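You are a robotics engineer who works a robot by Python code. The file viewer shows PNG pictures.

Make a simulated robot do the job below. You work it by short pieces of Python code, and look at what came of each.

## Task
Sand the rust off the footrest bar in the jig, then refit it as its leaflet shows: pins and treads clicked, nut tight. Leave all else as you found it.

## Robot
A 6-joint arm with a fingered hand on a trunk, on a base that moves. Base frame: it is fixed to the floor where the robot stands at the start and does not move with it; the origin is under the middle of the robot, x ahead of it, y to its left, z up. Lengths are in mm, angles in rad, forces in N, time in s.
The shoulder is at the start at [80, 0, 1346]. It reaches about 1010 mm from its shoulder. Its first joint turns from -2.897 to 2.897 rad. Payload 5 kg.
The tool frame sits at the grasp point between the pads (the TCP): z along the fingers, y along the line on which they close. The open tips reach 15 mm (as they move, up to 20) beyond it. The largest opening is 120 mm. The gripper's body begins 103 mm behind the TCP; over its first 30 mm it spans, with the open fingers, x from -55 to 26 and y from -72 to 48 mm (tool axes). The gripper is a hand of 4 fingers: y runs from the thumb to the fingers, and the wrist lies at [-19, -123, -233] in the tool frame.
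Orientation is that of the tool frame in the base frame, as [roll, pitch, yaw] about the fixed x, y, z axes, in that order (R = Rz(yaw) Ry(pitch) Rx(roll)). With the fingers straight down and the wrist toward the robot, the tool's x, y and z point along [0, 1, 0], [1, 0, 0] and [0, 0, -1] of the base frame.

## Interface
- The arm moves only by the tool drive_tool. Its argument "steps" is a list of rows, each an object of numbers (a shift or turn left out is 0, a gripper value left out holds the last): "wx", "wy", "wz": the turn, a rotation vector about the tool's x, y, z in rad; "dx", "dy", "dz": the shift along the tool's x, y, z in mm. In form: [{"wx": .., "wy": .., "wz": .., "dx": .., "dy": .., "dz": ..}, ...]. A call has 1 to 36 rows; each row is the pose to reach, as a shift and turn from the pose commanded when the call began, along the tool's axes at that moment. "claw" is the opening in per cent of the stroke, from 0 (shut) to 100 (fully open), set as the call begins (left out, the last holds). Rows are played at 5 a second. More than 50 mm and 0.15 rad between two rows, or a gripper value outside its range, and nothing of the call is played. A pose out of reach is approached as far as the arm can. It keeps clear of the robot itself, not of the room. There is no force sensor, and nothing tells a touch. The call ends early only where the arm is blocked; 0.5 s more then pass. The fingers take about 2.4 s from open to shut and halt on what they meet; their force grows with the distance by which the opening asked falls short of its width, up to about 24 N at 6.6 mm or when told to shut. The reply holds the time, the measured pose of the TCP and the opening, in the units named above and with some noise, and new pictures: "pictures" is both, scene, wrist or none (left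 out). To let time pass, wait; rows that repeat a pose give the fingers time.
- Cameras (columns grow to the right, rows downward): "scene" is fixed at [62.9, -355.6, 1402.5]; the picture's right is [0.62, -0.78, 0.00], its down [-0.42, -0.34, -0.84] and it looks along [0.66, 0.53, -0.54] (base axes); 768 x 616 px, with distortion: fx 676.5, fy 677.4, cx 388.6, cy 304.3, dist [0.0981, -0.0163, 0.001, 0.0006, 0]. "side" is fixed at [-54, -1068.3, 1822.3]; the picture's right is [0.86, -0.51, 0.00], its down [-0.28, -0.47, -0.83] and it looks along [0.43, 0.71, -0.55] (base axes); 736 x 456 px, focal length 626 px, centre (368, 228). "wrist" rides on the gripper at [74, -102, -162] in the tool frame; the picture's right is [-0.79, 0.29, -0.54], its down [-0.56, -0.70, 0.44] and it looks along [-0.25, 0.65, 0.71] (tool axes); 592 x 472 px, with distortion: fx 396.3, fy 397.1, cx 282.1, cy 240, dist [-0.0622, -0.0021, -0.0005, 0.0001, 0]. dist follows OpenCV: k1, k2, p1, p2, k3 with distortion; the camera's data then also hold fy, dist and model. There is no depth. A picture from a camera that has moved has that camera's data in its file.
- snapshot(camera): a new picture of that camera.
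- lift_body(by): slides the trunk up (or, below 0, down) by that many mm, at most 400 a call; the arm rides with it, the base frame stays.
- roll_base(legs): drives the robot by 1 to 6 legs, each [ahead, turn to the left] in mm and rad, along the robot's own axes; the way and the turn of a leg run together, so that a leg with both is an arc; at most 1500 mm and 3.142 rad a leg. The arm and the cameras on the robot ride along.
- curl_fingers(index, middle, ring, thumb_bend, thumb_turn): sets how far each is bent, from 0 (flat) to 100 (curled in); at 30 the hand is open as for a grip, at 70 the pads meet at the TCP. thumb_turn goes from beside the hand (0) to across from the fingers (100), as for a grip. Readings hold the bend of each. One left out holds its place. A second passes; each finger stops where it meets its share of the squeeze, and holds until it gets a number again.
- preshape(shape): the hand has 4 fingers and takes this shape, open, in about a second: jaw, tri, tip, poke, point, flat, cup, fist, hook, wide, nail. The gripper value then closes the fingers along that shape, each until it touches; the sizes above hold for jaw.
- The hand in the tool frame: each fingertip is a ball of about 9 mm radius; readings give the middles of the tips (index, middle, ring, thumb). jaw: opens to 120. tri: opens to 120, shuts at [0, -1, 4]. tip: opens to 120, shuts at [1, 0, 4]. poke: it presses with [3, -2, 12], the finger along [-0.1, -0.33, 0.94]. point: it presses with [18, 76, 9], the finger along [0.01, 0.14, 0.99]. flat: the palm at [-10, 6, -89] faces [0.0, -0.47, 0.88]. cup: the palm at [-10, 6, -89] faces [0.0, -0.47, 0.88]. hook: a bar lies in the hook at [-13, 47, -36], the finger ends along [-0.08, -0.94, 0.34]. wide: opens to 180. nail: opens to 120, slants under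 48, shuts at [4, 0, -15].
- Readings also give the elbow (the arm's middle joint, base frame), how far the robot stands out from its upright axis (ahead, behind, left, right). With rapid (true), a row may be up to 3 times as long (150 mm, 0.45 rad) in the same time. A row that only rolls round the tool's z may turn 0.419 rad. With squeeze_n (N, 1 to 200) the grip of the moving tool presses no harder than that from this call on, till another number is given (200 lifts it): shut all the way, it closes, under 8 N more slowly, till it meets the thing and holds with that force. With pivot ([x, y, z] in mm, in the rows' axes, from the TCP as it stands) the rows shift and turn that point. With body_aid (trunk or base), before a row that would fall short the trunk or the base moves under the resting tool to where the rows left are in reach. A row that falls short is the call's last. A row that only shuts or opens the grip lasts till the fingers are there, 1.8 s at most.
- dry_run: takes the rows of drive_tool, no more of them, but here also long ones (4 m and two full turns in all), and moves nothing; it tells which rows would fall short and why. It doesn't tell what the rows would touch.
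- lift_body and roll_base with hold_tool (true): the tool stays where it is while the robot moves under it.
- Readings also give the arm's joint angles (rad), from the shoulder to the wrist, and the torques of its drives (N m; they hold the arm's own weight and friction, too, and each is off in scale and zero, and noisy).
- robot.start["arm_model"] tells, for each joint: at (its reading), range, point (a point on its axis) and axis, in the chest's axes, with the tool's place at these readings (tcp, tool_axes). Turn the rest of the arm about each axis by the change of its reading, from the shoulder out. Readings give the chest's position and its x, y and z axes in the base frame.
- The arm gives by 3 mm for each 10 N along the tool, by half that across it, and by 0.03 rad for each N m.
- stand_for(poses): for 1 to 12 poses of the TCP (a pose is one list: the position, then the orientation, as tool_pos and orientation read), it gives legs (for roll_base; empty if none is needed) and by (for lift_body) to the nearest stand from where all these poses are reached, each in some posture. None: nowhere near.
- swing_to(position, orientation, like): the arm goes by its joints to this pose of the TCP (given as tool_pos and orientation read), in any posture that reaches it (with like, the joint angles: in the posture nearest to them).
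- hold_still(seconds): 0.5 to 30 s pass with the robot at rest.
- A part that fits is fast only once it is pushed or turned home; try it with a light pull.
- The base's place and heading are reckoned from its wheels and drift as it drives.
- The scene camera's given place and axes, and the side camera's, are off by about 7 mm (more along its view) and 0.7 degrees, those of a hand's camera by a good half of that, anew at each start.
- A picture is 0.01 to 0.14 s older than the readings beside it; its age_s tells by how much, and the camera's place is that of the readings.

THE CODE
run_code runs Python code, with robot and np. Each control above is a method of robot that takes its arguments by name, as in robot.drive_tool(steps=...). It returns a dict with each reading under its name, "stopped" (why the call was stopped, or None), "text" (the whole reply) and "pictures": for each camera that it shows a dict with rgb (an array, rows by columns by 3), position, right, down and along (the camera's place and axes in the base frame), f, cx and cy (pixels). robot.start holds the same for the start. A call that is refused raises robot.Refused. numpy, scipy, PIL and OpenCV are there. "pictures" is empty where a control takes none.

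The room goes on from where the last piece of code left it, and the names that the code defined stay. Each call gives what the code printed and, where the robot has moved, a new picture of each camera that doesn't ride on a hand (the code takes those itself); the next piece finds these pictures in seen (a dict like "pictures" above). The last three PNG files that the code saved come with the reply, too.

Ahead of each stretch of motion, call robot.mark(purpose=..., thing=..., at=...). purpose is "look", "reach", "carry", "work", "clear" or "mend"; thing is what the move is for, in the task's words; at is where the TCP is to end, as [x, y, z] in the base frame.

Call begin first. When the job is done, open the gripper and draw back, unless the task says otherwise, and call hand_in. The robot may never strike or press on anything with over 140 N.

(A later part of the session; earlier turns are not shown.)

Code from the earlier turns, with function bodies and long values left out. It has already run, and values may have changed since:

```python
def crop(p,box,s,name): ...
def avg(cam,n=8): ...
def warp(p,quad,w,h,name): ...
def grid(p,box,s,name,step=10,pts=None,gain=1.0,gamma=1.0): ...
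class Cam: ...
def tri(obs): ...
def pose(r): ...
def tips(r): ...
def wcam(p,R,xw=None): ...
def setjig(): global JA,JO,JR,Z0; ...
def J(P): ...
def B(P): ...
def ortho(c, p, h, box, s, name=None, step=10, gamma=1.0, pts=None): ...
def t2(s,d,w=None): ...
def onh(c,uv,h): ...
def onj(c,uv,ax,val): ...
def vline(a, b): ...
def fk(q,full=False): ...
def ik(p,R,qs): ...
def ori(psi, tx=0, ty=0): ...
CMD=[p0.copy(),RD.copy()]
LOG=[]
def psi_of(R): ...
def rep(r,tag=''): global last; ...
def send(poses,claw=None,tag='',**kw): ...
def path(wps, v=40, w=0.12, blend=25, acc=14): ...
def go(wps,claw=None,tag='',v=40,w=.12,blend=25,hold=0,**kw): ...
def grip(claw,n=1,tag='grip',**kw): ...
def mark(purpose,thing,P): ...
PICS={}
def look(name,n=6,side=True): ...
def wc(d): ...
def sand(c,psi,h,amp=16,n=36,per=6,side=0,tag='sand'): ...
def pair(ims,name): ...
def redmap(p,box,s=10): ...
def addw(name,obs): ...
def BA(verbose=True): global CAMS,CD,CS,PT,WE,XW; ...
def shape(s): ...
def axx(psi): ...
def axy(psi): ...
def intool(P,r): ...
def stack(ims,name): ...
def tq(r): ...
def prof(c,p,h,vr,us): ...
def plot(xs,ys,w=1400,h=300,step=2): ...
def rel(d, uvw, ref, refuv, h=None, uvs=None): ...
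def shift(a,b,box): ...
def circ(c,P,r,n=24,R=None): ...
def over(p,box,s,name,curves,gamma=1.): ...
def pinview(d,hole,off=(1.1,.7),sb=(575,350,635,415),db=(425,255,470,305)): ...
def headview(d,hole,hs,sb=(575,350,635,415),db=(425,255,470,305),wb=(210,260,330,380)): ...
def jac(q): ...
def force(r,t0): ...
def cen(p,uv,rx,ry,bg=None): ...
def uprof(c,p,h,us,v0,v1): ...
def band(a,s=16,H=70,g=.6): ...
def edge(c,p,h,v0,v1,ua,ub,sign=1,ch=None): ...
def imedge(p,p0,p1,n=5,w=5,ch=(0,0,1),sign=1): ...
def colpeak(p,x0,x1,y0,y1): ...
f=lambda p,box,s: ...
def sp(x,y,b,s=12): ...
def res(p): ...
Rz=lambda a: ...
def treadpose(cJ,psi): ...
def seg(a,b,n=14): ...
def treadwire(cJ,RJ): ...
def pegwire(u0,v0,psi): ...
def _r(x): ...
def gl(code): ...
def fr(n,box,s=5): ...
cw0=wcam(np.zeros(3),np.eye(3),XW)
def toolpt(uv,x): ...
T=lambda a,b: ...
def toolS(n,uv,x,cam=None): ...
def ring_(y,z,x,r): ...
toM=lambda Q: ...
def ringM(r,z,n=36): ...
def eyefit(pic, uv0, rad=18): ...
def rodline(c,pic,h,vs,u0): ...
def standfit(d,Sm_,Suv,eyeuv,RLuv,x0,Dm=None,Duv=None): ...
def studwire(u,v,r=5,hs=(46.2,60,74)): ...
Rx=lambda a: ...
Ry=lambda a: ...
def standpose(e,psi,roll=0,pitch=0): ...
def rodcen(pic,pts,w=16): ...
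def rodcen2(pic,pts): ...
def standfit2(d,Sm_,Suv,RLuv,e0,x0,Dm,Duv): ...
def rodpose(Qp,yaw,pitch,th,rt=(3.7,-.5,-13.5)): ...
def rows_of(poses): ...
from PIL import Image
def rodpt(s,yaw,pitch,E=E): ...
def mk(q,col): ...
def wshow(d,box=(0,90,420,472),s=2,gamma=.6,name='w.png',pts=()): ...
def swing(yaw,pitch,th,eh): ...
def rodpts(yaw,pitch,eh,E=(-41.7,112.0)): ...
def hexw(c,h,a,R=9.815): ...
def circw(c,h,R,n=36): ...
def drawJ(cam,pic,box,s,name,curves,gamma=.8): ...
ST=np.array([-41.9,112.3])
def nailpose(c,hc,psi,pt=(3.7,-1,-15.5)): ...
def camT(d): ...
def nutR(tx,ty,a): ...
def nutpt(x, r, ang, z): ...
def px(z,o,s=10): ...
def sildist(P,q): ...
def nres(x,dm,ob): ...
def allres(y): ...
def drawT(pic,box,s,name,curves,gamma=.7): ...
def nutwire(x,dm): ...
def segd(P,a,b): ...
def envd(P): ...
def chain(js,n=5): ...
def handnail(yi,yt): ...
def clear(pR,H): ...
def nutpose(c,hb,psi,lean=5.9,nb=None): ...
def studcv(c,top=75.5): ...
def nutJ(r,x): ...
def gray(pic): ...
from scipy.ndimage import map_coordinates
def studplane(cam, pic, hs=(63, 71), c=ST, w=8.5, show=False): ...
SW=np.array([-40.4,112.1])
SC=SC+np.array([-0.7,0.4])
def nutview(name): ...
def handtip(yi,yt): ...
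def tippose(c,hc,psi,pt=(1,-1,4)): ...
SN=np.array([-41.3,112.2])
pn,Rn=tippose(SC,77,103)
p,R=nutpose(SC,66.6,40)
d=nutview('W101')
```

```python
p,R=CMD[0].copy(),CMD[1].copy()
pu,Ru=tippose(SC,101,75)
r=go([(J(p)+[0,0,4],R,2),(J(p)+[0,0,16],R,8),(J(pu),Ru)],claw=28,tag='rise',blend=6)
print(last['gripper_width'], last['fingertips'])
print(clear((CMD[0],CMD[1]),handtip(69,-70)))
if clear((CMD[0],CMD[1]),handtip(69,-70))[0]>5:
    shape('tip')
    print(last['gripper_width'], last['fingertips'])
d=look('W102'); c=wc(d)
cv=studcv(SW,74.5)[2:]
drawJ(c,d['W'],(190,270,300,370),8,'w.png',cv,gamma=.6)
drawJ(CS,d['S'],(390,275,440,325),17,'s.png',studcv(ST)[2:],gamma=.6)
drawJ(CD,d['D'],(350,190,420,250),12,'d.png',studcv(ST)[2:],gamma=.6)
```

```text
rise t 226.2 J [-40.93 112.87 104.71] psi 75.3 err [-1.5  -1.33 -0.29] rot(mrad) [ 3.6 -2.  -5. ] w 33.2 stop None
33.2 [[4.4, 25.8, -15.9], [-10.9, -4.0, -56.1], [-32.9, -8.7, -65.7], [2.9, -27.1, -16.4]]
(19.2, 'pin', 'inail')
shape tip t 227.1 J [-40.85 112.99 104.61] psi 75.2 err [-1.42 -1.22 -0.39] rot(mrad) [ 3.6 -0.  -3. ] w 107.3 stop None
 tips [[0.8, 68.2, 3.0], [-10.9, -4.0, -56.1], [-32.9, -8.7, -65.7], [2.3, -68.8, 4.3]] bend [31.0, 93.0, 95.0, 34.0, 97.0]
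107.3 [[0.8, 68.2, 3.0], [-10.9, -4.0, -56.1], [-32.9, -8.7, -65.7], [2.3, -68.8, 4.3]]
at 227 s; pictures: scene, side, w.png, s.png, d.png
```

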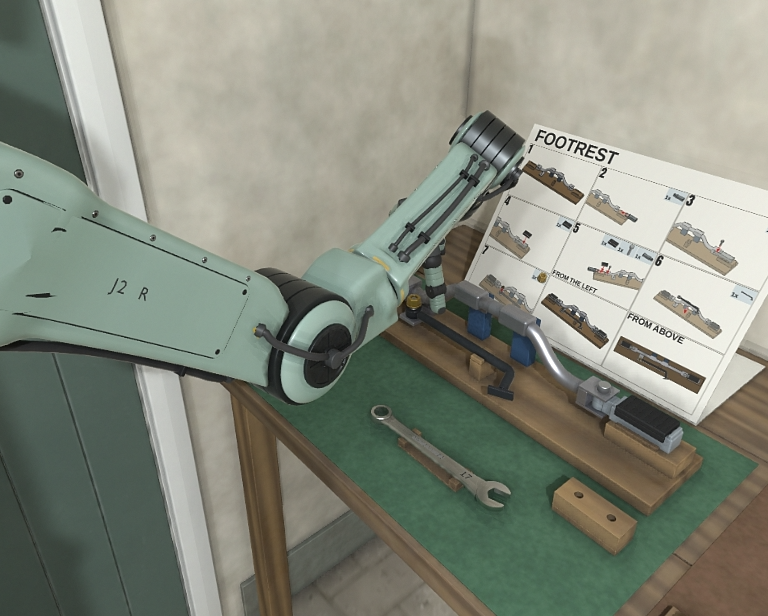

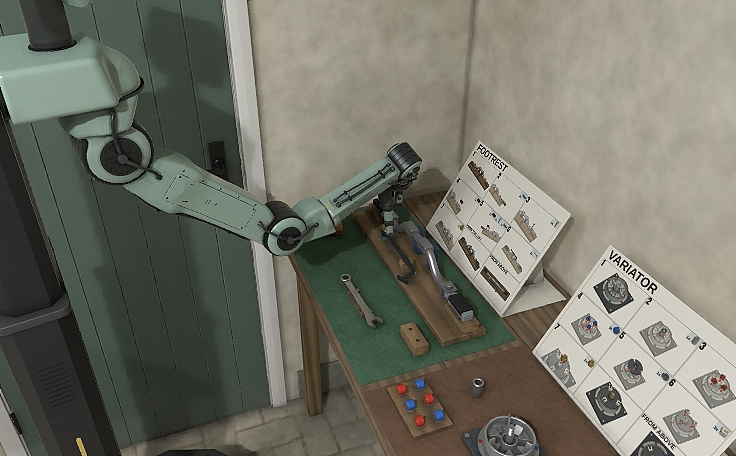

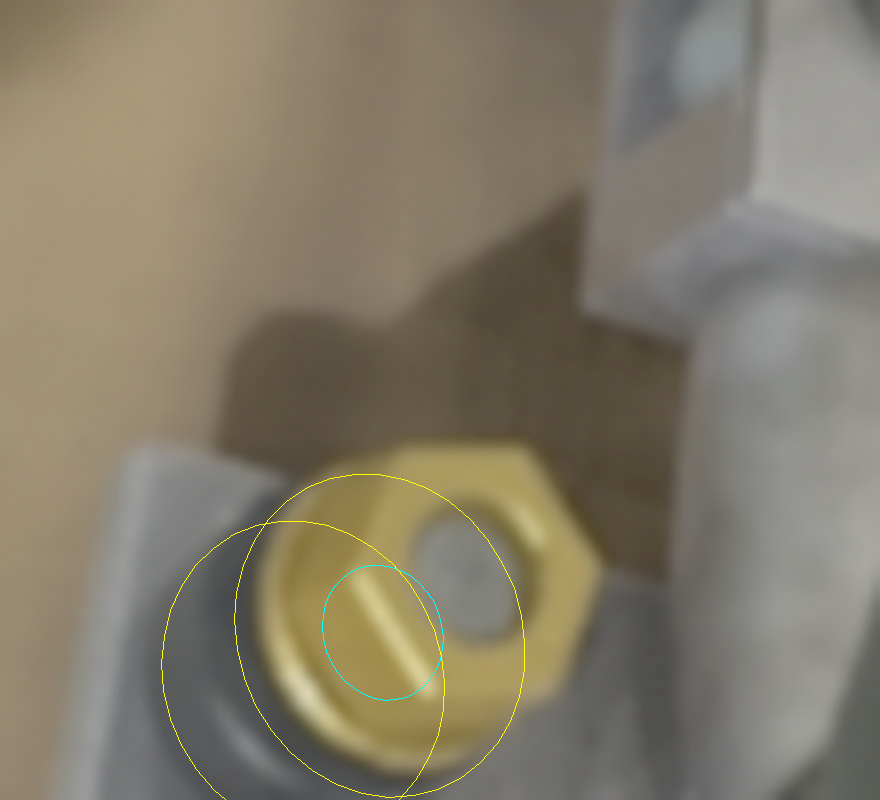

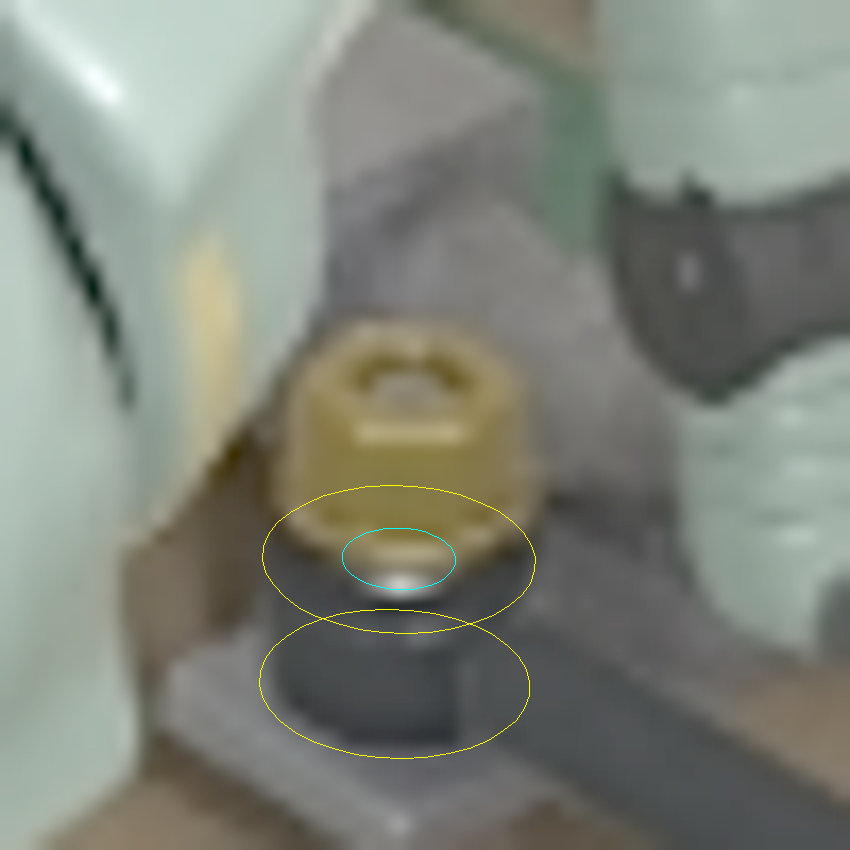

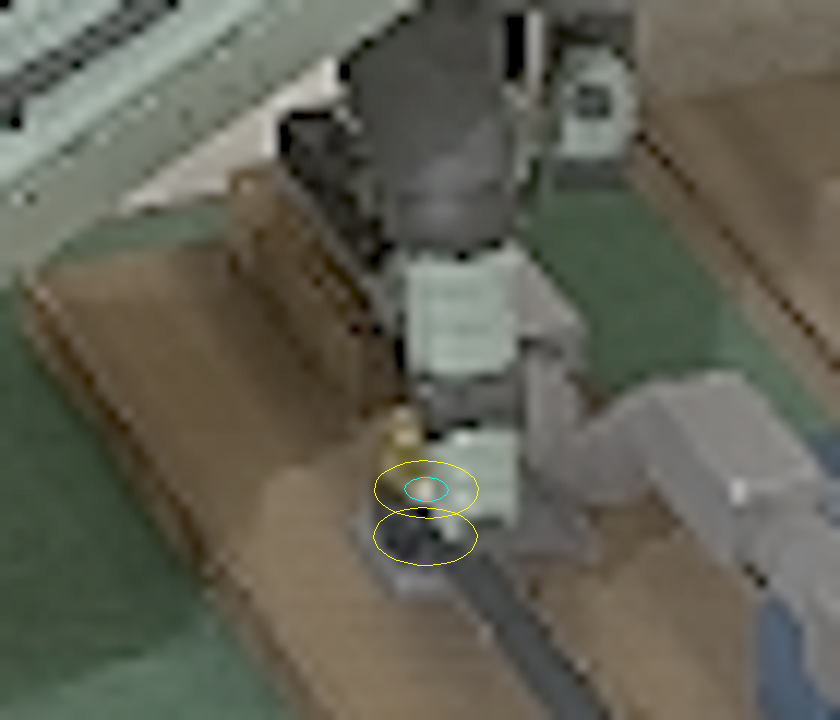

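```python
from scipy.ndimage import gaussian_filter
from scipy.optimize import minimize
def projJ(cam,P):
    P=np.asarray(P,float); return np.array([np.ravel(cam.proj(B(x))) for x in P])
def homog(cam,c,h):
    import cv2
    g=np.array([(a,b) for a in (-14,0,14) for b in (-14,0,14)],float)
    q=projJ(cam,[(c[0]+a,c[1]+b,h) for a,b in g]); Hm,_=cv2.findHomography(g,q); return Hm
def apH(Hm,P):
    q=np.c_[P,np.ones(len(P))]@Hm.T; return q[:,:2]/q[:,2:]
def hexfit(cam,pic,c,h,a0=None,rng=2.5,arng=30):
    im=pic['rgb'].astype(float); Hm=homog(cam,c,h)
    chans=[gaussian_filter(im[...,0]-im[...,2],.5),gaussian_filter(im.mean(2),.5)]
    def samp(P,k):
        q=apH(Hm,P); return map_coordinates(chans[k],[q[:,1],q[:,0]],order=1)
    t=np.linspace(-4.3,4.3,9); th=np.radians(np.arange(0,360,12))
    def score(x):
        A=np.radians(x[2]+60*np.arange(6)); n=np.c_[np.cos(A),np.sin(A)]; tt=np.c_[-n[:,1],n[:,0]]
        P=(x[:2]+8.5*n[:,None,:]+t[None,:,None]*tt[:,None,:]).reshape(-1,2); N=np.repeat(n,len(t),0)
        e=np.maximum(samp(P-.45*N,0)-samp(P+.45*N,0),0)+.6*np.abs(samp(P-.45*N,1)-samp(P+.45*N,1))
        U=np.c_[np.cos(th),np.sin(th)]; Q=x[:2]+5.2*U
        e2=np.abs(samp(Q+.45*U,1)-samp(Q-.45*U,1))+.5*np.maximum(samp(Q+.45*U,0)-samp(Q-.45*U,0),0)
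        return -(np.sqrt(e+1).sum()+np.sqrt(e2+1).sum())
    a0=30 if a0 is None else a0
    G=[np.array([u,v,a]) for u in np.arange(-rng,rng+.01,.5) for v in np.arange(-rng,rng+.01,.5) for a in np.arange(a0-arng,a0+arng+.1,5)]
    x=min(G,key=score); x=minimize(score,x,method='Nelder-Mead',options=dict(initial_simplex=x+np.r_[np.zeros((1,3)),np.diag([.3,.3,2])])).x
    return np.array(c[:2])+x[:2],x[2],-score(x)   # centre, angle of a flat's normal
cc,aa,sc=hexfit(c,d['W'],SN,77.5); print(cc.round(2),round(aa,1),sc)
P=np.array([onh(c,px(z,(190,270),8),77.5) for z in [(402,445),(528,443),(603,570),(558,692),(432,697),(355,570)]]); dd=P-P.mean(0)
print(P.mean(0).round(2),np.degrees(np.angle(np.mean(np.exp(6j*np.arctan2(dd[:,1],dd[:,0]))))/6)+30, np.linalg.norm(dd,axis=1).round(1))
c2,a2,s2=hexfit(CS,d['S'],ST,77.5,aa,2.5,15); print(c2.round(2),round(a2,1))
def nutcv(cc,ht,a): return [(hexw(cc,ht,a+30,9.85),'red'),(circw(cc,ht,5.2),'cyan'),(circw(cc,ht-11.5,11.3),'yellow')]
drawJ(c,d['W'],(200,300,290,385),10,'w.png',nutcv(cc,77.5,aa),gamma=.7)
drawJ(CS,d['S'],(398,285,430,322),22,'s.png',nutcv(ST,77.5,aa)+[(circw(ST,58.3,12),'blue')],gamma=.6)
```

```text
[-42.38 111.21] 45.5 460.6782050582477
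[-42.01 111.68  77.5 ] 44.89417055067535 [10.1 10.3  9.9 10.  10.1  9.8]
[-41.82 111.53] 47.5
at 227 s; pictures: w.png, s.png
```

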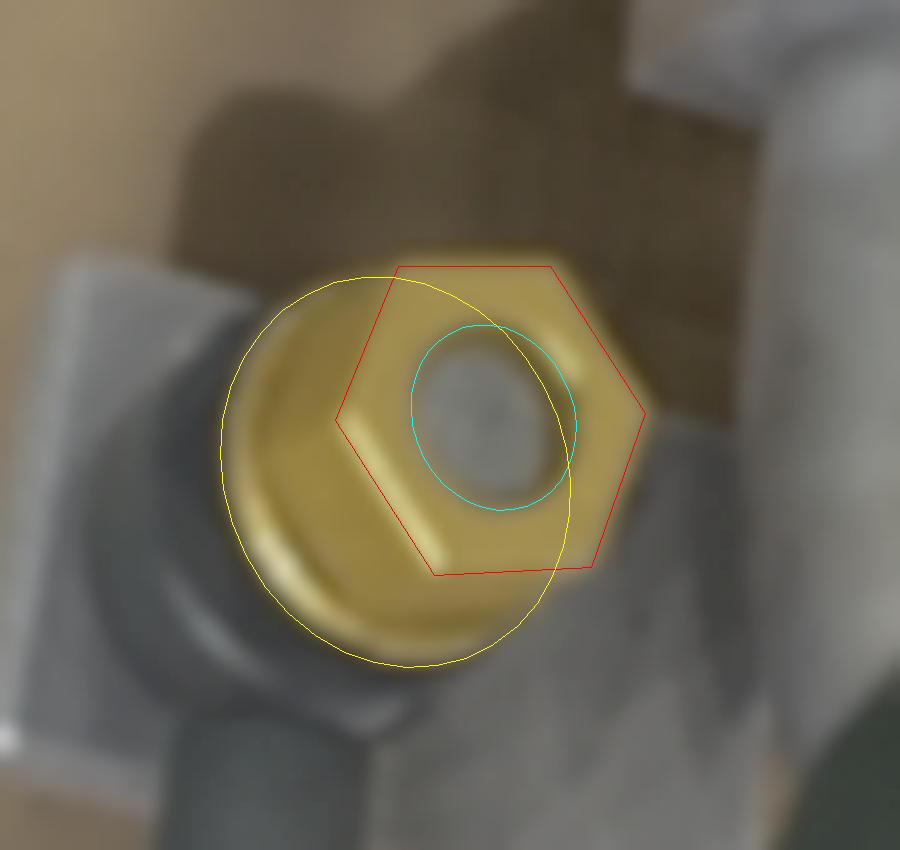

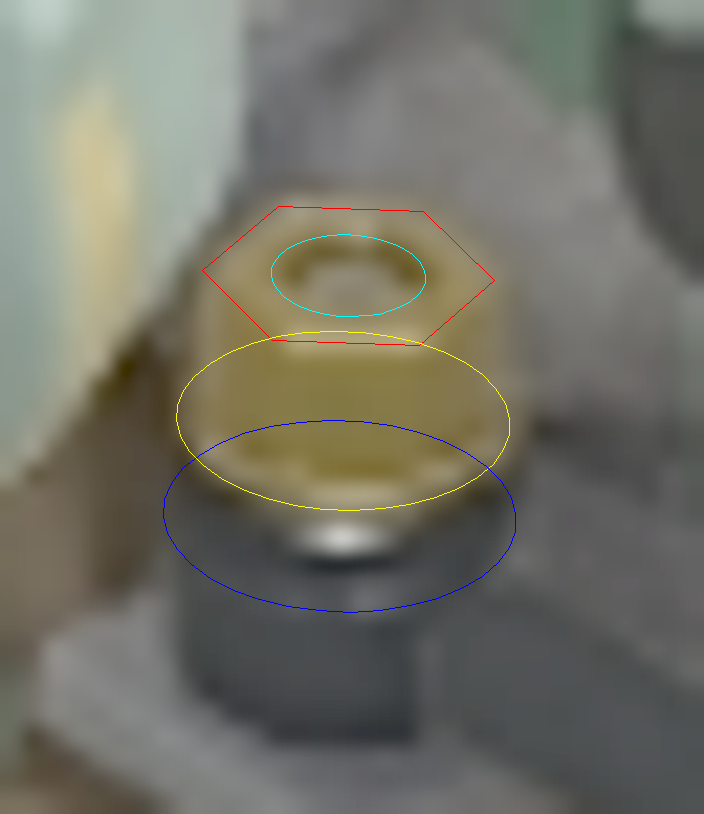

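```python
SC=np.array([-40.7,113.3]); PTT=(1.3,-0.7,4.2)
seq=[(101,78),(100.5,82),(100,87),(99,92),(97.5,97),(95,101),(91,104),(86,105),(81,105),(77.5,105),(75.7,105)]
ps_=[tippose(SC,h,a,PTT) for h,a in seq]
r=send(ps_,24,'reach nut')
print(last['gripper_width'], last['fingertips'])
def nv(name,ht,a0=None,draw=True):
    d=look(name); c=wc(d); p,R=pose(d['r'])
    cc,aa,sc=hexfit(c,d['W'],SN,ht,a0,2.5,30 if a0 is None else 20)
    nt=R.T@(B(np.array([*cc,ht]))-p)
    print(name,'nut',cc.round(2),'flat',round(aa%60,1),'score',round(sc),'in tool',nt.round(1))
    if draw:
        drawJ(c,d['W'],(215,265,325,375),8,'w.png',nutcv(cc,ht,aa),gamma=.7)
        drawJ(CS,d['S'],(390,270,450,330),14,'s.png',[(circw(ST,58.3,12),'blue')],gamma=.6)
    return d,cc,aa
d,cc,aa=nv('W103',77.3,45)
drawJ(CD,d['D'],(360,200,410,250),16,'d.png',[(circw(ST,58.3,12),'blue')],gamma=.6)
```

```text
reach nut t 229.9 J [-39.24 113.06  78.91] psi 105.0 err [ 0.39 -1.25 -0.99] rot(mrad) [-2.6  1.   0.4] w 29.1 stop None
29.1 [[1.1, 23.0, 5.3], [-11.1, -3.6, -54.7], [-31.2, -8.0, -64.6], [0.3, -24.2, 2.6]]
W103 nut [-40.59 110.72] flat 45.0 score 412 in tool [ 1.9 -1.9  1.6]
at 230 s; pictures: scene, side, w.png, s.png, d.png
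```

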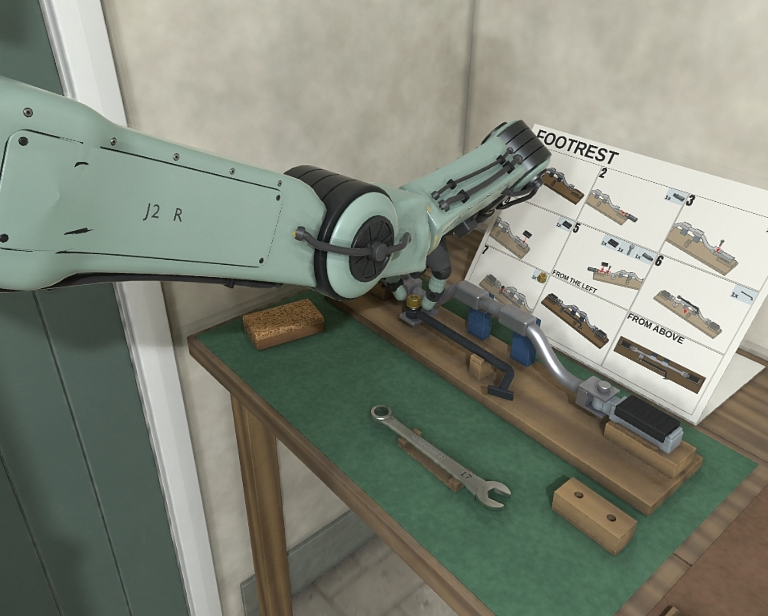

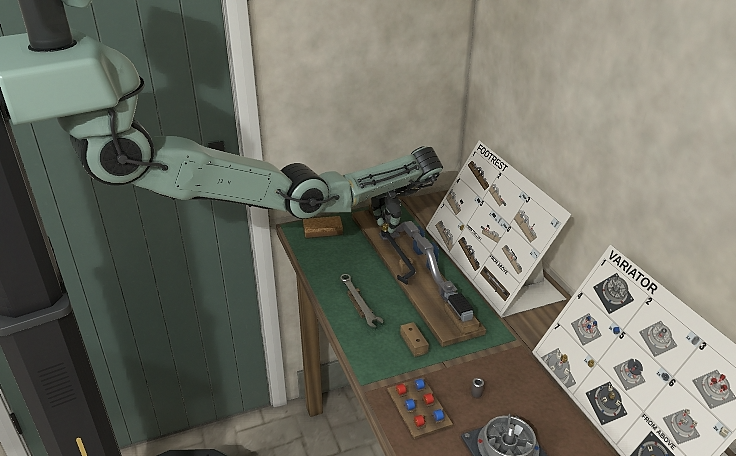

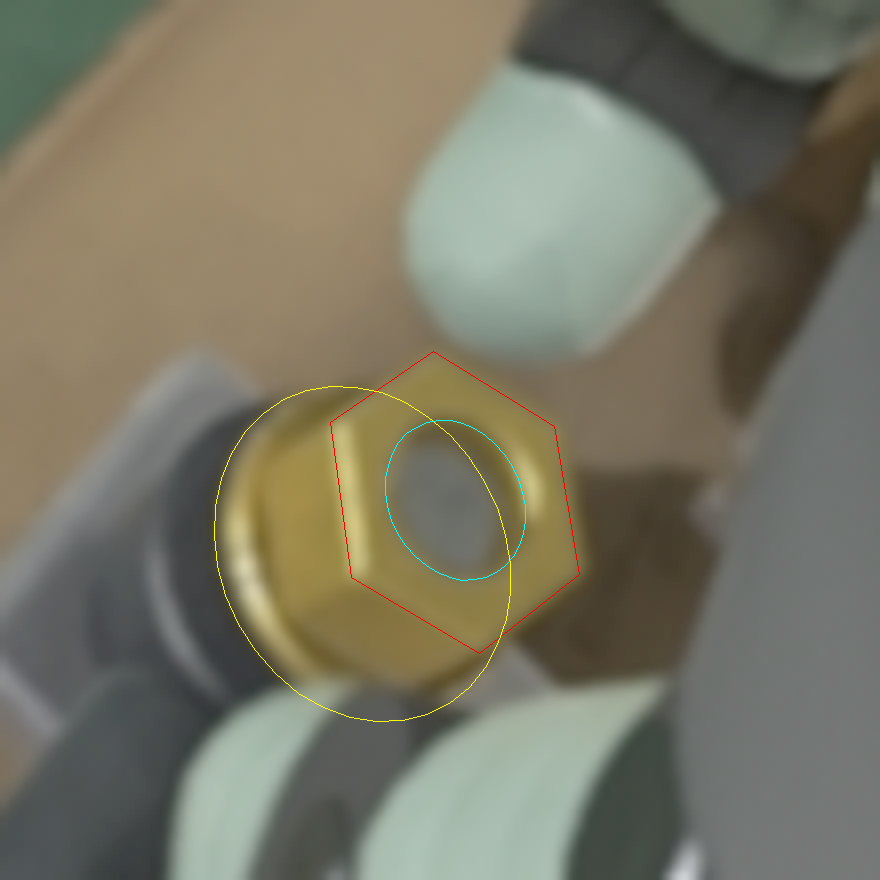

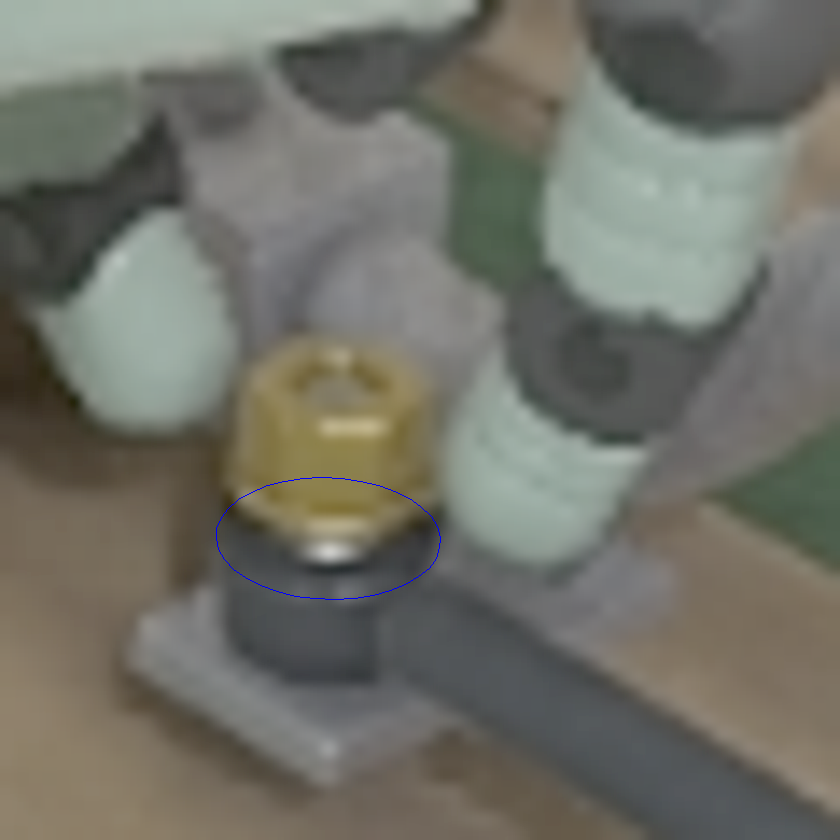

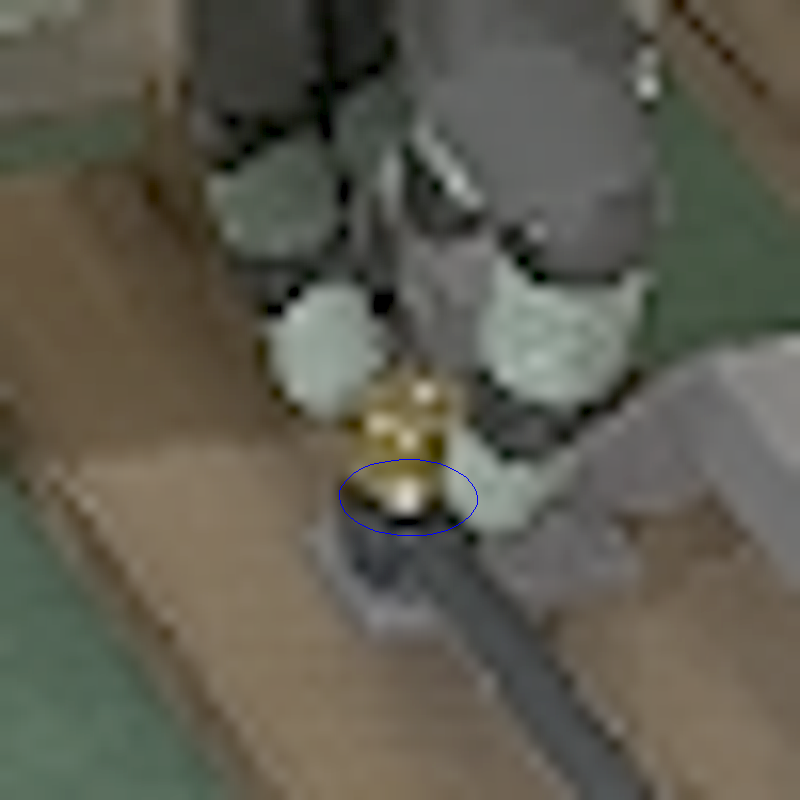

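```python
SC=np.array([-41.1,113.0])
def arc(a0,a1,h0,h1,c=None,step=8.4):
    c=SC if c is None else c
    n=int(np.ceil(abs(a1-a0)/step))+1
    # eased ends
    t=np.linspace(0,1,n+1); w=np.ones(n); w[0]=w[-1]=.5; t=np.r_[0,np.cumsum(w)]/w.sum()
    return [tippose(c,h0+(h1-h0)*k,a0+(a1-a0)*k,PTT) for k in t[1:]]
mark('work','nut',J(tippose(SC,75.2,-9,PTT)[0]))
T0q=tq(last)
r=grip(0,1,squeeze_n=8)
print(force(last,T0q))
r=send(arc(105,-9,75.7,75.2),None,'turn')
print(last['gripper_width'], last['fingertips'])
d,cc,aa=nv('W104',76.8,-9+4)
drawJ(CD,d['D'],(360,200,410,250),16,'d.png',[(circw(ST,58.3,12),'blue')],gamma=.6)
```

```text
grip t 231.4 J [-39.22 112.96  78.91] psi 105.0 err [ 0.41 -1.35 -0.99] rot(mrad) [-2.6  1.   0.4] w 13.0 stop None
 tips [[1.0, 15.5, 5.2], [-11.8, -4.1, -61.9], [-32.9, -7.8, -70.4], [0.3, -16.2, 3.1]] bend [65.0, 96.0, 98.0, 66.0, 100.0]
[-0.8 -0.1  0.6]
turn t 234.9 J [-41.45 109.95  78.81] psi -9.1 err [-0.84 -1.66 -0.59] rot(mrad) [1.6 3.  0.9] w 14.0 stop None
14.0 [[1.0, 15.5, 5.2], [-11.4, -2.7, -68.9], [-33.8, -4.7, -77.7], [0.8, -17.8, 2.7]]
W104 nut [-42.65 112.65] flat 50.2 score 334 in tool [ 2.5 -1.6  2. ]
at 235 s; pictures: scene, side, w.png, s.png, d.png
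```

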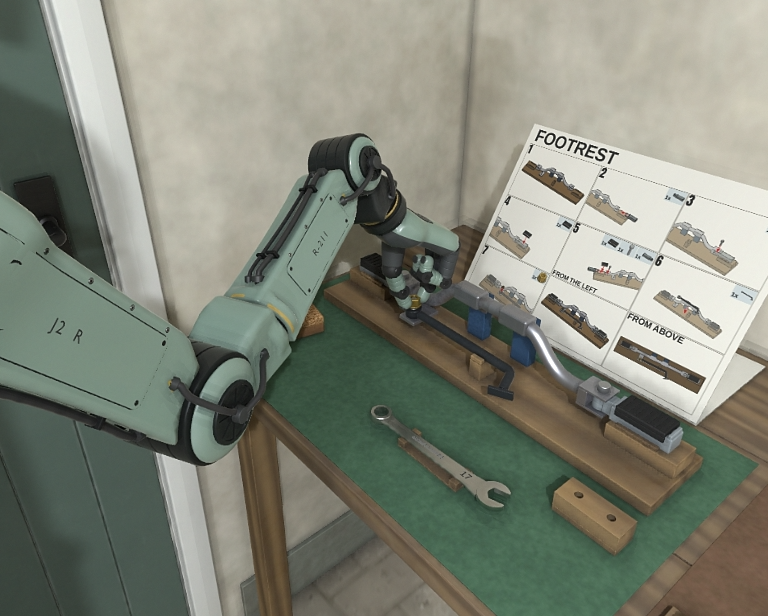

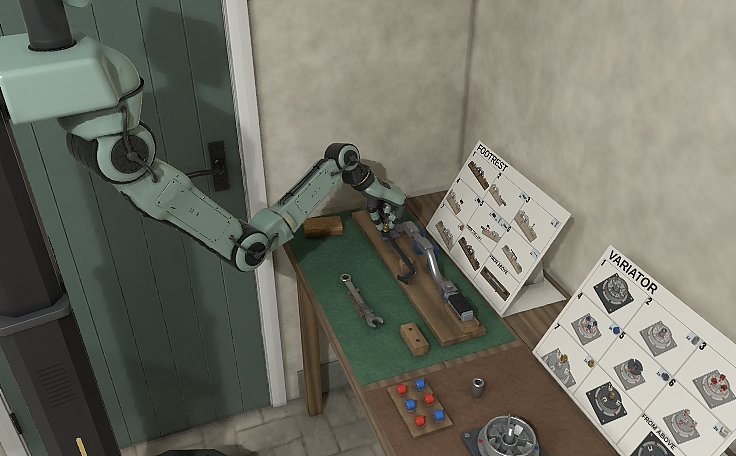

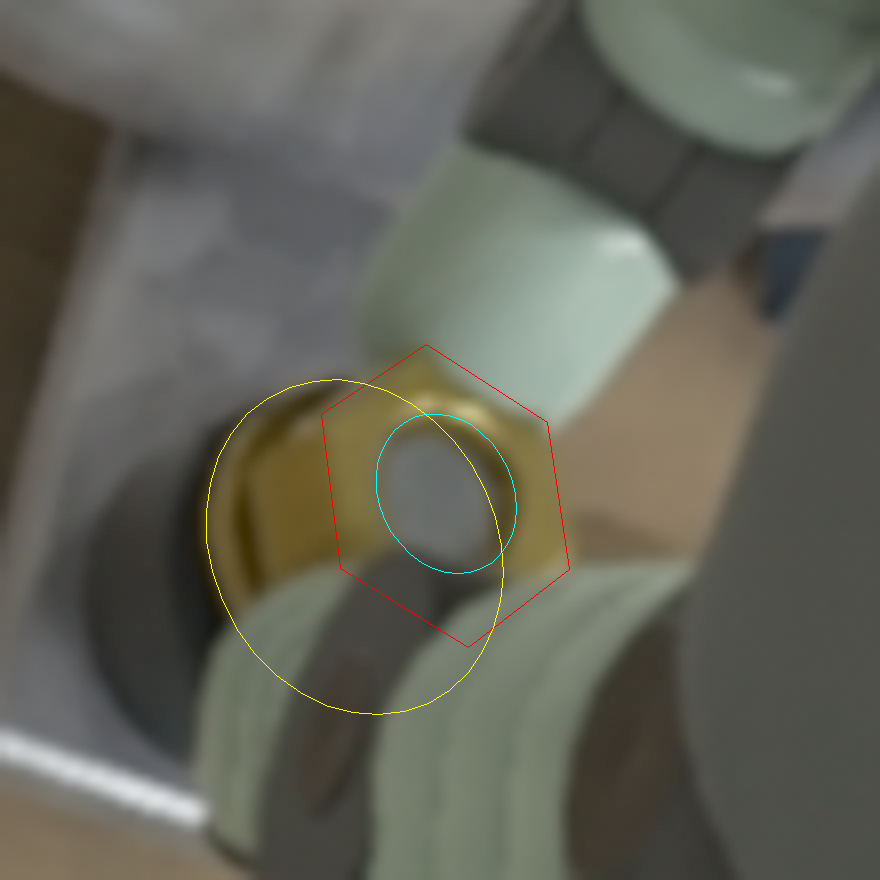

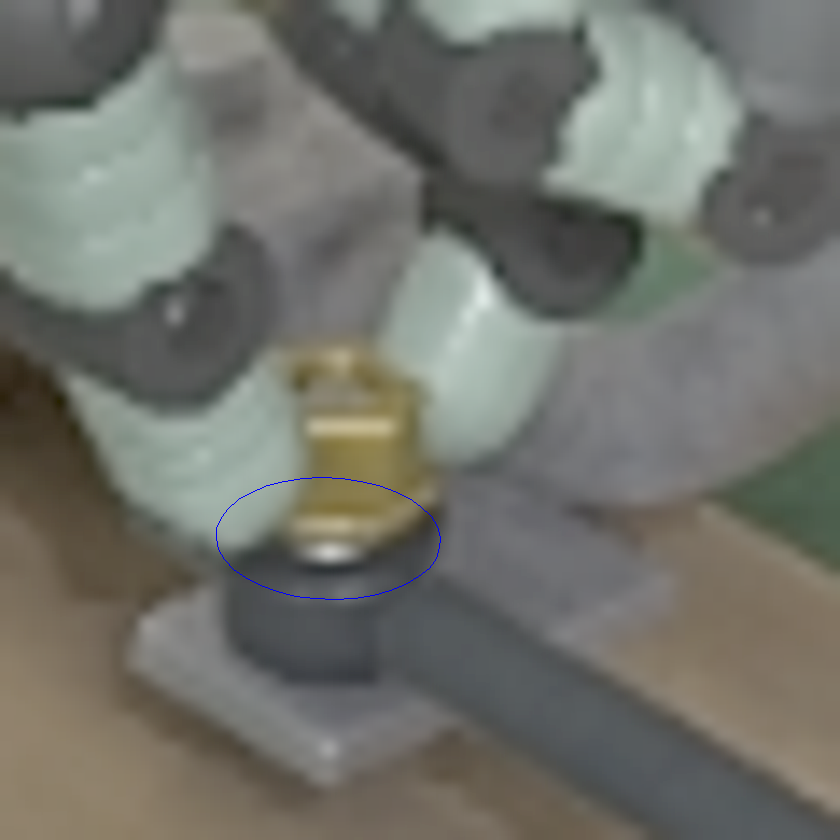

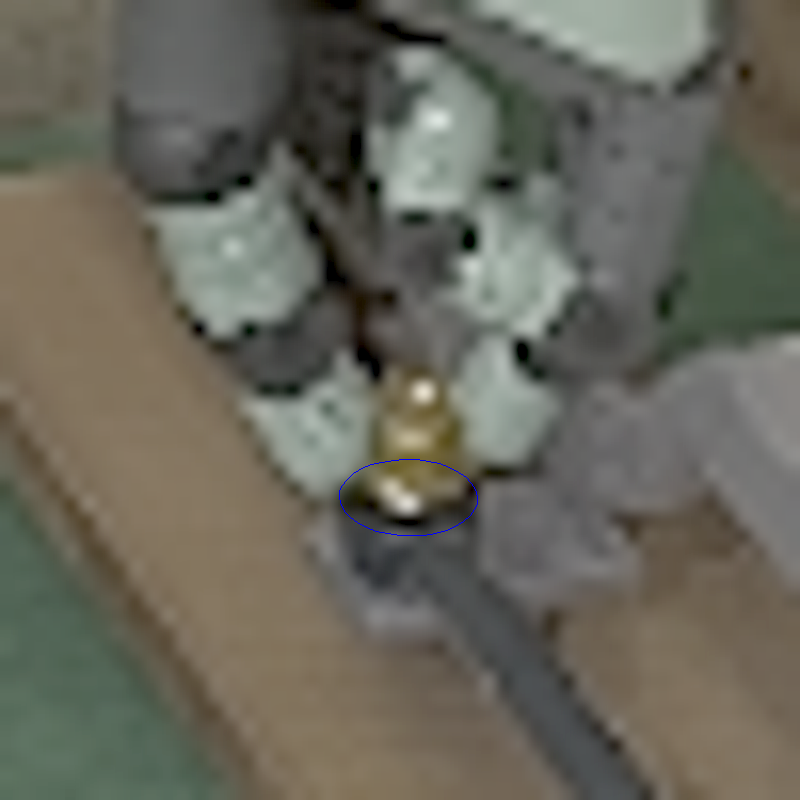

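```python
def stroke(h0,h1,a0=110,a1=-10,name=None,ht=77,sq=8):
    cur=psi_of(CMD[1]) if False else STK['psi']
    mark('reach','nut',J(tippose(SC,h0,a0,PTT)[0]))
    grip(22,1,tag='open')
    send(arc(cur,a0,STK['h'],h0),None,'back')
    d,cc,aa=nv(name,ht,a0-60,draw=True)
    if abs((aa-a0+30)%60-30)>12:
        print('flats off',aa); STK.update(psi=a0,h=h0); return False
    mark('work','nut',J(tippose(SC,h1,a1,PTT)[0]))
    grip(0,1,squeeze_n=sq)
    send(arc(a0,a1,h0,h1),None,'turn')
    STK.update(psi=a1,h=h1); STK['n']+=1
    print('  tips',last['fingertips'][0],last['fingertips'][3])
    return True
STK=dict(psi=-9,h=75.2,n=1)
ok=stroke(75.2,74.4,name='W105',ht=76.8)
if ok: ok=stroke(74.9,74.1,name='W106',ht=76.3)
d,cc,aa=nv('W107',75.8,-8,draw=False)
box=(404,293,423,308)
for n_ in ('W105','W106'): print(n_,shift(PICS['W103']['S'],PICS[n_]['S'],box))
print(shift(PICS['W104']['S'],PICS['W107']['S'],(411,294,420,308)))
ims=[drawJ(CS,PICS[n_]['S'],(400,288,428,322),14,'t.png',[(circw(ST,58.3,12),'blue'),(hexw(ST,77.3,75,9.85),'red')],gamma=.6) for n_ in ('W103','W105','W106')]
def hcat(ims,name):
    W_=sum(i.width for i in ims); o=Image.new('RGB',(W_,max(i.height for i in ims))); x=0
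    for i in ims: o.paste(i,(x,0)); x+=i.width
    o.save(name)
hcat(ims,'s.png')
```

```text
open t 236.4 J [-41.66 110.01  78.71] psi -8.9 err [-1.05 -1.6  -0.69] rot(mrad) [ 1.6  3.  -2.1] w 27.3 stop None
 tips [[0.7, 22.0, 4.7], [-11.1, -5.3, -58.0], [-32.4, -7.7, -65.6], [0.2, -24.2, 2.4]] bend [61.0, 94.0, 96.0, 61.0, 100.0]
back t 240.1 J [-39.34 113.04  79.11] psi 110.1 err [ 0.78 -1.06 -0.29] rot(mrad) [-0.6 -1.  -1.3] w 27.4 stop None
W105 nut [-39.96 111.48] flat 52.9 score 401 in tool [ 1.1 -1.3  2.3]
grip t 241.6 J [-39.58 113.3   77.91] psi 110.0 err [ 0.53 -0.8  -1.49] rot(mrad) [-1.6 -1.   0.7] w 14.8 stop None
 tips [[2.2, 14.1, 4.7], [-11.3, -3.9, -61.7], [-32.9, -7.7, -70.1], [-0.3, -15.1, 3.3]] bend [66.0, 96.0, 98.0, 65.0, 100.0]
turn t 245.2 J [-40.02 110.49  78.71] psi -10.0 err [ 0.62 -1.11  0.11] rot(mrad) [-3.6  2.   0.5] w 13.7 stop None
  tips [2.2, 14.4, 3.8] [0.0, -16.2, 3.8]
open t 246.7 J [-39.67 110.25  78.41] psi -9.9 err [ 0.96 -1.35 -0.19] rot(mrad) [-1.6  0.  -1.5] w 26.9 stop None
 tips [[0.4, 22.1, 4.7], [-11.9, -3.9, -59.3], [-32.8, -7.5, -66.7], [-0.7, -24.6, 4.1]] bend [61.0, 95.0, 95.0, 61.0, 100.0]
back t 250.3 J [-39.6  112.19  78.71] psi 110.1 err [ 0.52 -1.92 -0.39] rot(mrad) [-3.6  2.  -2.3] w 27.0 stop None
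W106 nut [-39.72 110.74] flat 56.9 score 396 in tool [ 0.6 -1.3  2.4]
grip t 251.8 J [-39.12 111.76  78.71] psi 109.8 err [ 1.   -2.34 -0.39] rot(mrad) [-1.6  1.   2.7] w 13.8 stop None
 tips [[1.4, 14.9, 4.7], [-11.0, -5.2, -61.7], [-33.3, -8.4, -71.9], [-0.3, -15.8, 1.9]] bend [65.0, 96.0, 99.0, 66.0, 100.0]
turn t 255.4 J [-39.56 111.99  78.11] psi -9.9 err [ 1.07  0.39 -0.19] rot(mrad) [ 1.6 -0.  -1.5] w 13.8 stop None
  tips [1.4, 15.1, 3.5] [0.3, -16.1, 4.6]
W107 nut [-40.26 113.06] flat 56.6 score 334 in tool [ 0.9 -0.9  2.3]
W105 (array([0.  , 0.12]), 0.8486537933349609)
W106 (array([0.  , 0.25]), 0.8056590557098389)
(array([0.  , 0.75]), 0.6818363666534424)
at 255 s; pictures: scene, side, w.png, t.png, s.png
```

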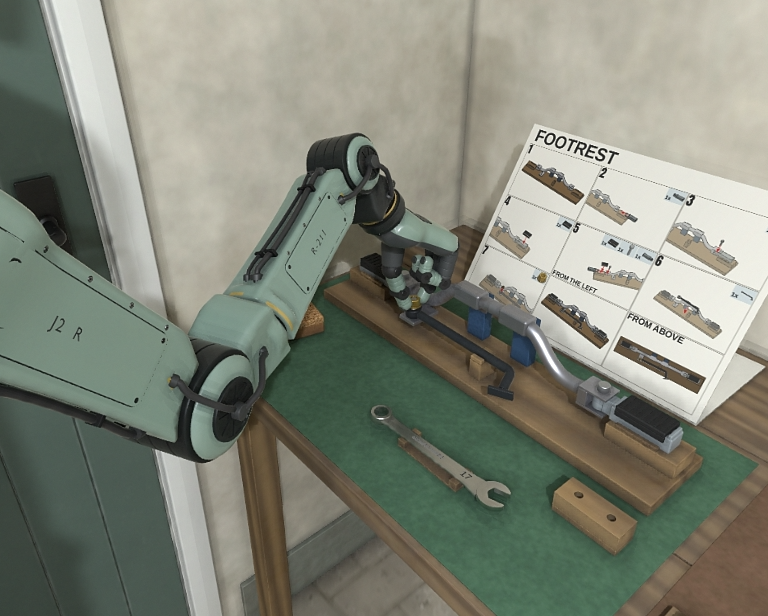

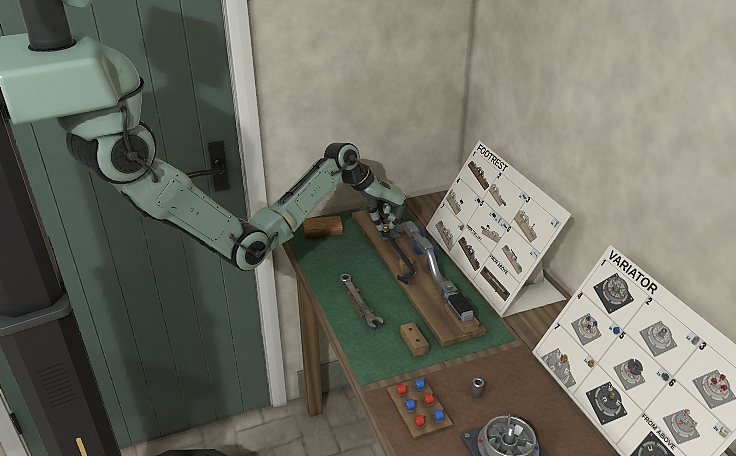

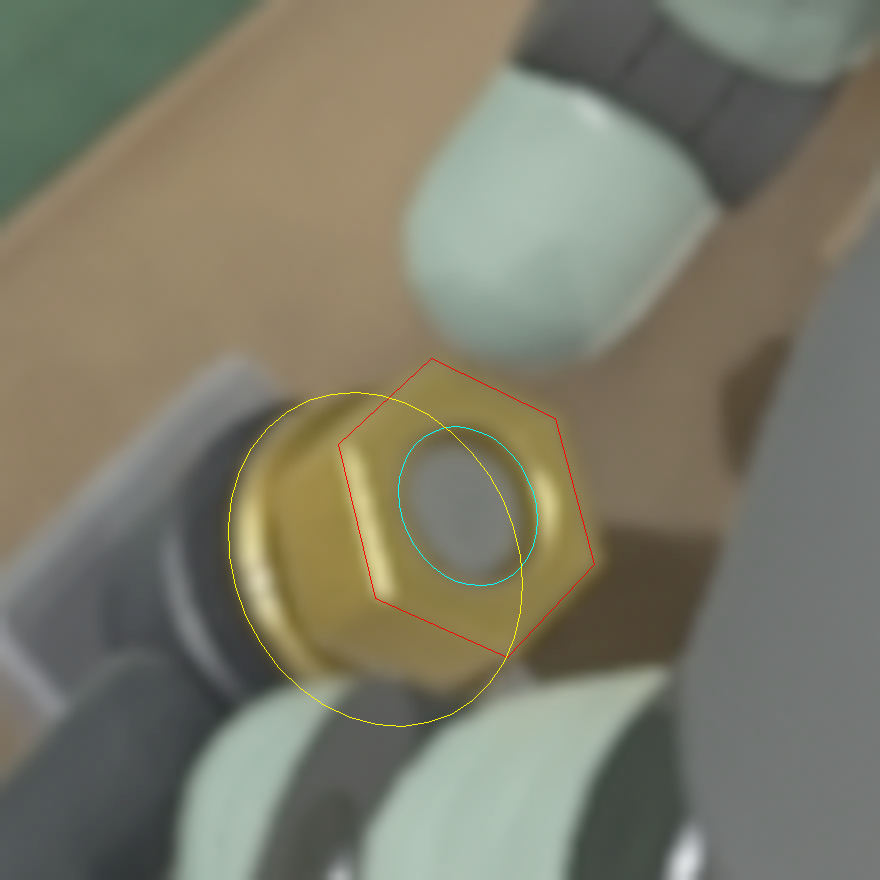

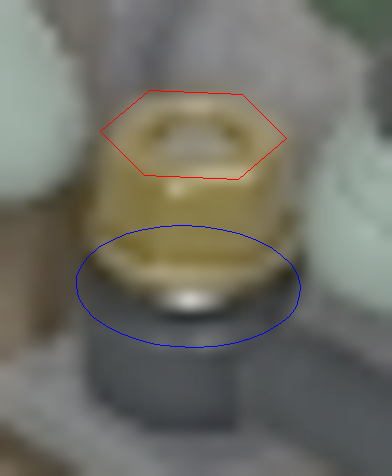

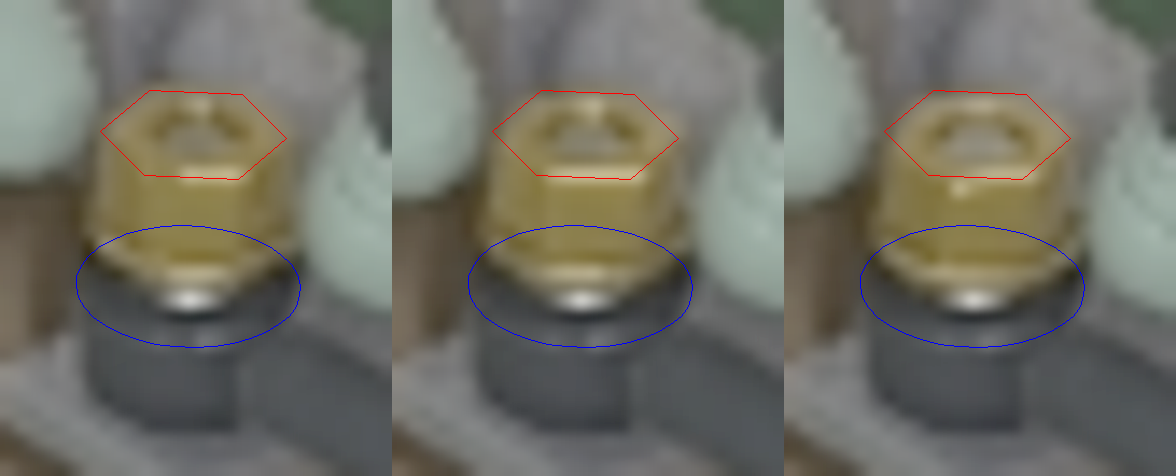

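```python
print(len(LOG), type(LOG[0]), LOG[0].keys() if isinstance(LOG[0],dict) else [type(x) for x in LOG[0]])
def L(e):
    return e
for e in LOG:
    try:
        r_=[x for x in (e if not isinstance(e,dict) else e.values()) if isinstance(x,dict)]
        r_=r_[0] if r_ else e
        if 150<r_['time']<185:
            print([x for x in (e if not isinstance(e,dict) else e.values()) if isinstance(x,str)][:1], r_['time'], J(np.array(r_['tool_pos'])).round(1), r_['gripper_width'], r_.get('shape'), r_['fingertips'][0], r_['fingertips'][3])
    except Exception as ex: print(ex); break
```

```text
147 <class 'tuple'> [<class 'str'>, <class 'numpy.ndarray'>, <class 'numpy.ndarray'>, <class 'dict'>]
['tread1 carry'] 151.1 [  4.7 228.9  87.2] 27.0 tri [11.7, 19.9, 4.8] [-0.5, -27.6, 2.7]
['tread1 seat'] 152.6 [  5.  230.6  73.1] 26.1 tri [11.6, 19.8, 4.9] [-0.5, -27.6, 2.7]
['tread1 press'] 154.1 [  5.2 232.1  70. ] 26.4 tri [10.9, 19.0, 5.3] [-0.5, -27.6, 2.7]
['tread1 pull'] 155.4 [  4.9 230.   73.1] 25.1 tri [10.9, 19.0, 5.3] [-0.5, -27.6, 2.7]
['tread1 back'] 155.9 [  5.5 231.   71.6] 25.1 tri [10.9, 19.0, 5.3] [-0.9, -27.7, 2.6]
['grip'] 157.6 [  5.  229.7  69.9] 46.3 tri [11.5, 32.1, 4.7] [0.5, -33.0, 2.8]
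['to stand'] 160.9 [-128.9  -47.6   40. ] 52.6 tri [10.4, 35.9, 4.9] [-0.2, -36.9, 2.9]
['stand down'] 162.3 [-127.2  -47.    21.9] 52.9 tri [10.4, 35.9, 4.9] [-0.2, -36.9, 2.9]
['stand down2'] 163.4 [-132.1  -47.3   20.6] 54.0 tri [10.6, 36.5, 4.6] [-0.2, -36.9, 2.9]
['stand draw'] 164.5 [-132.7  -46.8   20. ] 40.4 tri [10.0, 28.9, 4.5] [1.0, -17.1, 0.4]
['stand centre'] 167.0 [-124.8  -46.9   16.9] 26.3 tri [10.4, 22.1, 4.2] [0.1, -20.5, 2.8]
['stand grip'] 168.5 [-123.6  -46.3   18.4] 11.8 tri [10.4, 17.4, 3.5] [-0.5, -13.0, 4.5]
['stand lift'] 170.3 [-123.2  -47.9   31.3] 8.4 tri [11.1, 14.8, 5.2] [0.8, -5.1, 2.1]
['up for nail'] 171.7 [-124.5  -55.6   76.7] 0.1 tri [12.7, 5.0, 5.3] [0.4, -3.4, 3.5]
['shape nail'] 172.6 [-124.4  -55.4   76.6] 111.4 nail [3.3, 64.4, 5.6] [0.4, -66.3, 3.3]
['nail hover'] 177.0 [-124.8  -55.6   38.6] 23.0 nail [3.7, 21.5, -15.7] [3.3, -22.6, -15.8]
['nail down'] 178.9 [-124.8  -54.4   -1.4] 22.4 nail [3.5, 20.2, -15.0] [3.3, -22.6, -15.8]
['nail settle'] 180.3 [-126.8  -54.9   -2.8] 17.5 nail [4.1, 17.8, -15.5] [3.2, -19.0, -15.7]
['nail shut'] 181.6 [-126.2  -56.5   -3.9] 9.5 nail [5.6, 12.9, -14.8] [3.1, -13.9, -18.0]
['nail lift'] 182.6 [-126.   -55.3   12.1] 5.8 nail [4.7, 11.4, -13.7] [2.6, -13.6, -16.2]
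at 255 s; pictures: none, as the robot has not moved
```

```python
d=PICS['W106']
def ballcv(c,r,n=30):
    c=np.array(c,float); v=c-cw0.t; v/=np.linalg.norm(v); a=np.cross(v,[0,0,1.]); a/=np.linalg.norm(a); b=np.cross(v,a)
    return [c+r*(a*np.cos(t)+b*np.sin(t)) for t in np.linspace(0,2*np.pi,n+1)]
yi=22.1; yt=-24.6
drawT(d['W'],(200,200,400,440),4,'w.png',[(ballcv((0.6,yi,4.7),9),'red'),(ballcv((2,yi+12,-7),10),'yellow'),(ballcv((5,yi*.6+30,-33),10.5),'cyan'),(ballcv((0,yt,3.5),9.5),'red'),(ballcv((0,yt-15,-10),11.5),'yellow'),(ballcv((0,-45,-50),13.5),'cyan')])
p,R=pose(d['r'])
def ballJ(cam,c,r):
    P=p+R@np.array(c,float); v=P-cam.t; v/=np.linalg.norm(v); a=np.cross(v,[0,0,1.]); a/=np.linalg.norm(a); b=np.cross(v,a)
    return [J(P+r*(a*np.cos(t)+b*np.sin(t))) for t in np.linspace(0,2*np.pi,25)]
bl=[((0.6,yi,4.7),9,'red'),((2,yi+12,-7),10,'yellow'),((5,yi*.6+30,-33),10.5,'cyan'),((0,yt,3.5),9.5,'red'),((0,yt-15,-10),11.5,'yellow'),((0,-45,-50),13.5,'cyan')]
drawJ(CS,d['S'],(370,255,460,330),10,'s.png',[(ballJ(CS,c_,r_),col) for c_,r_,col in bl],gamma=.6)
```

```text
at 255 s; pictures: w.png, s.png
```

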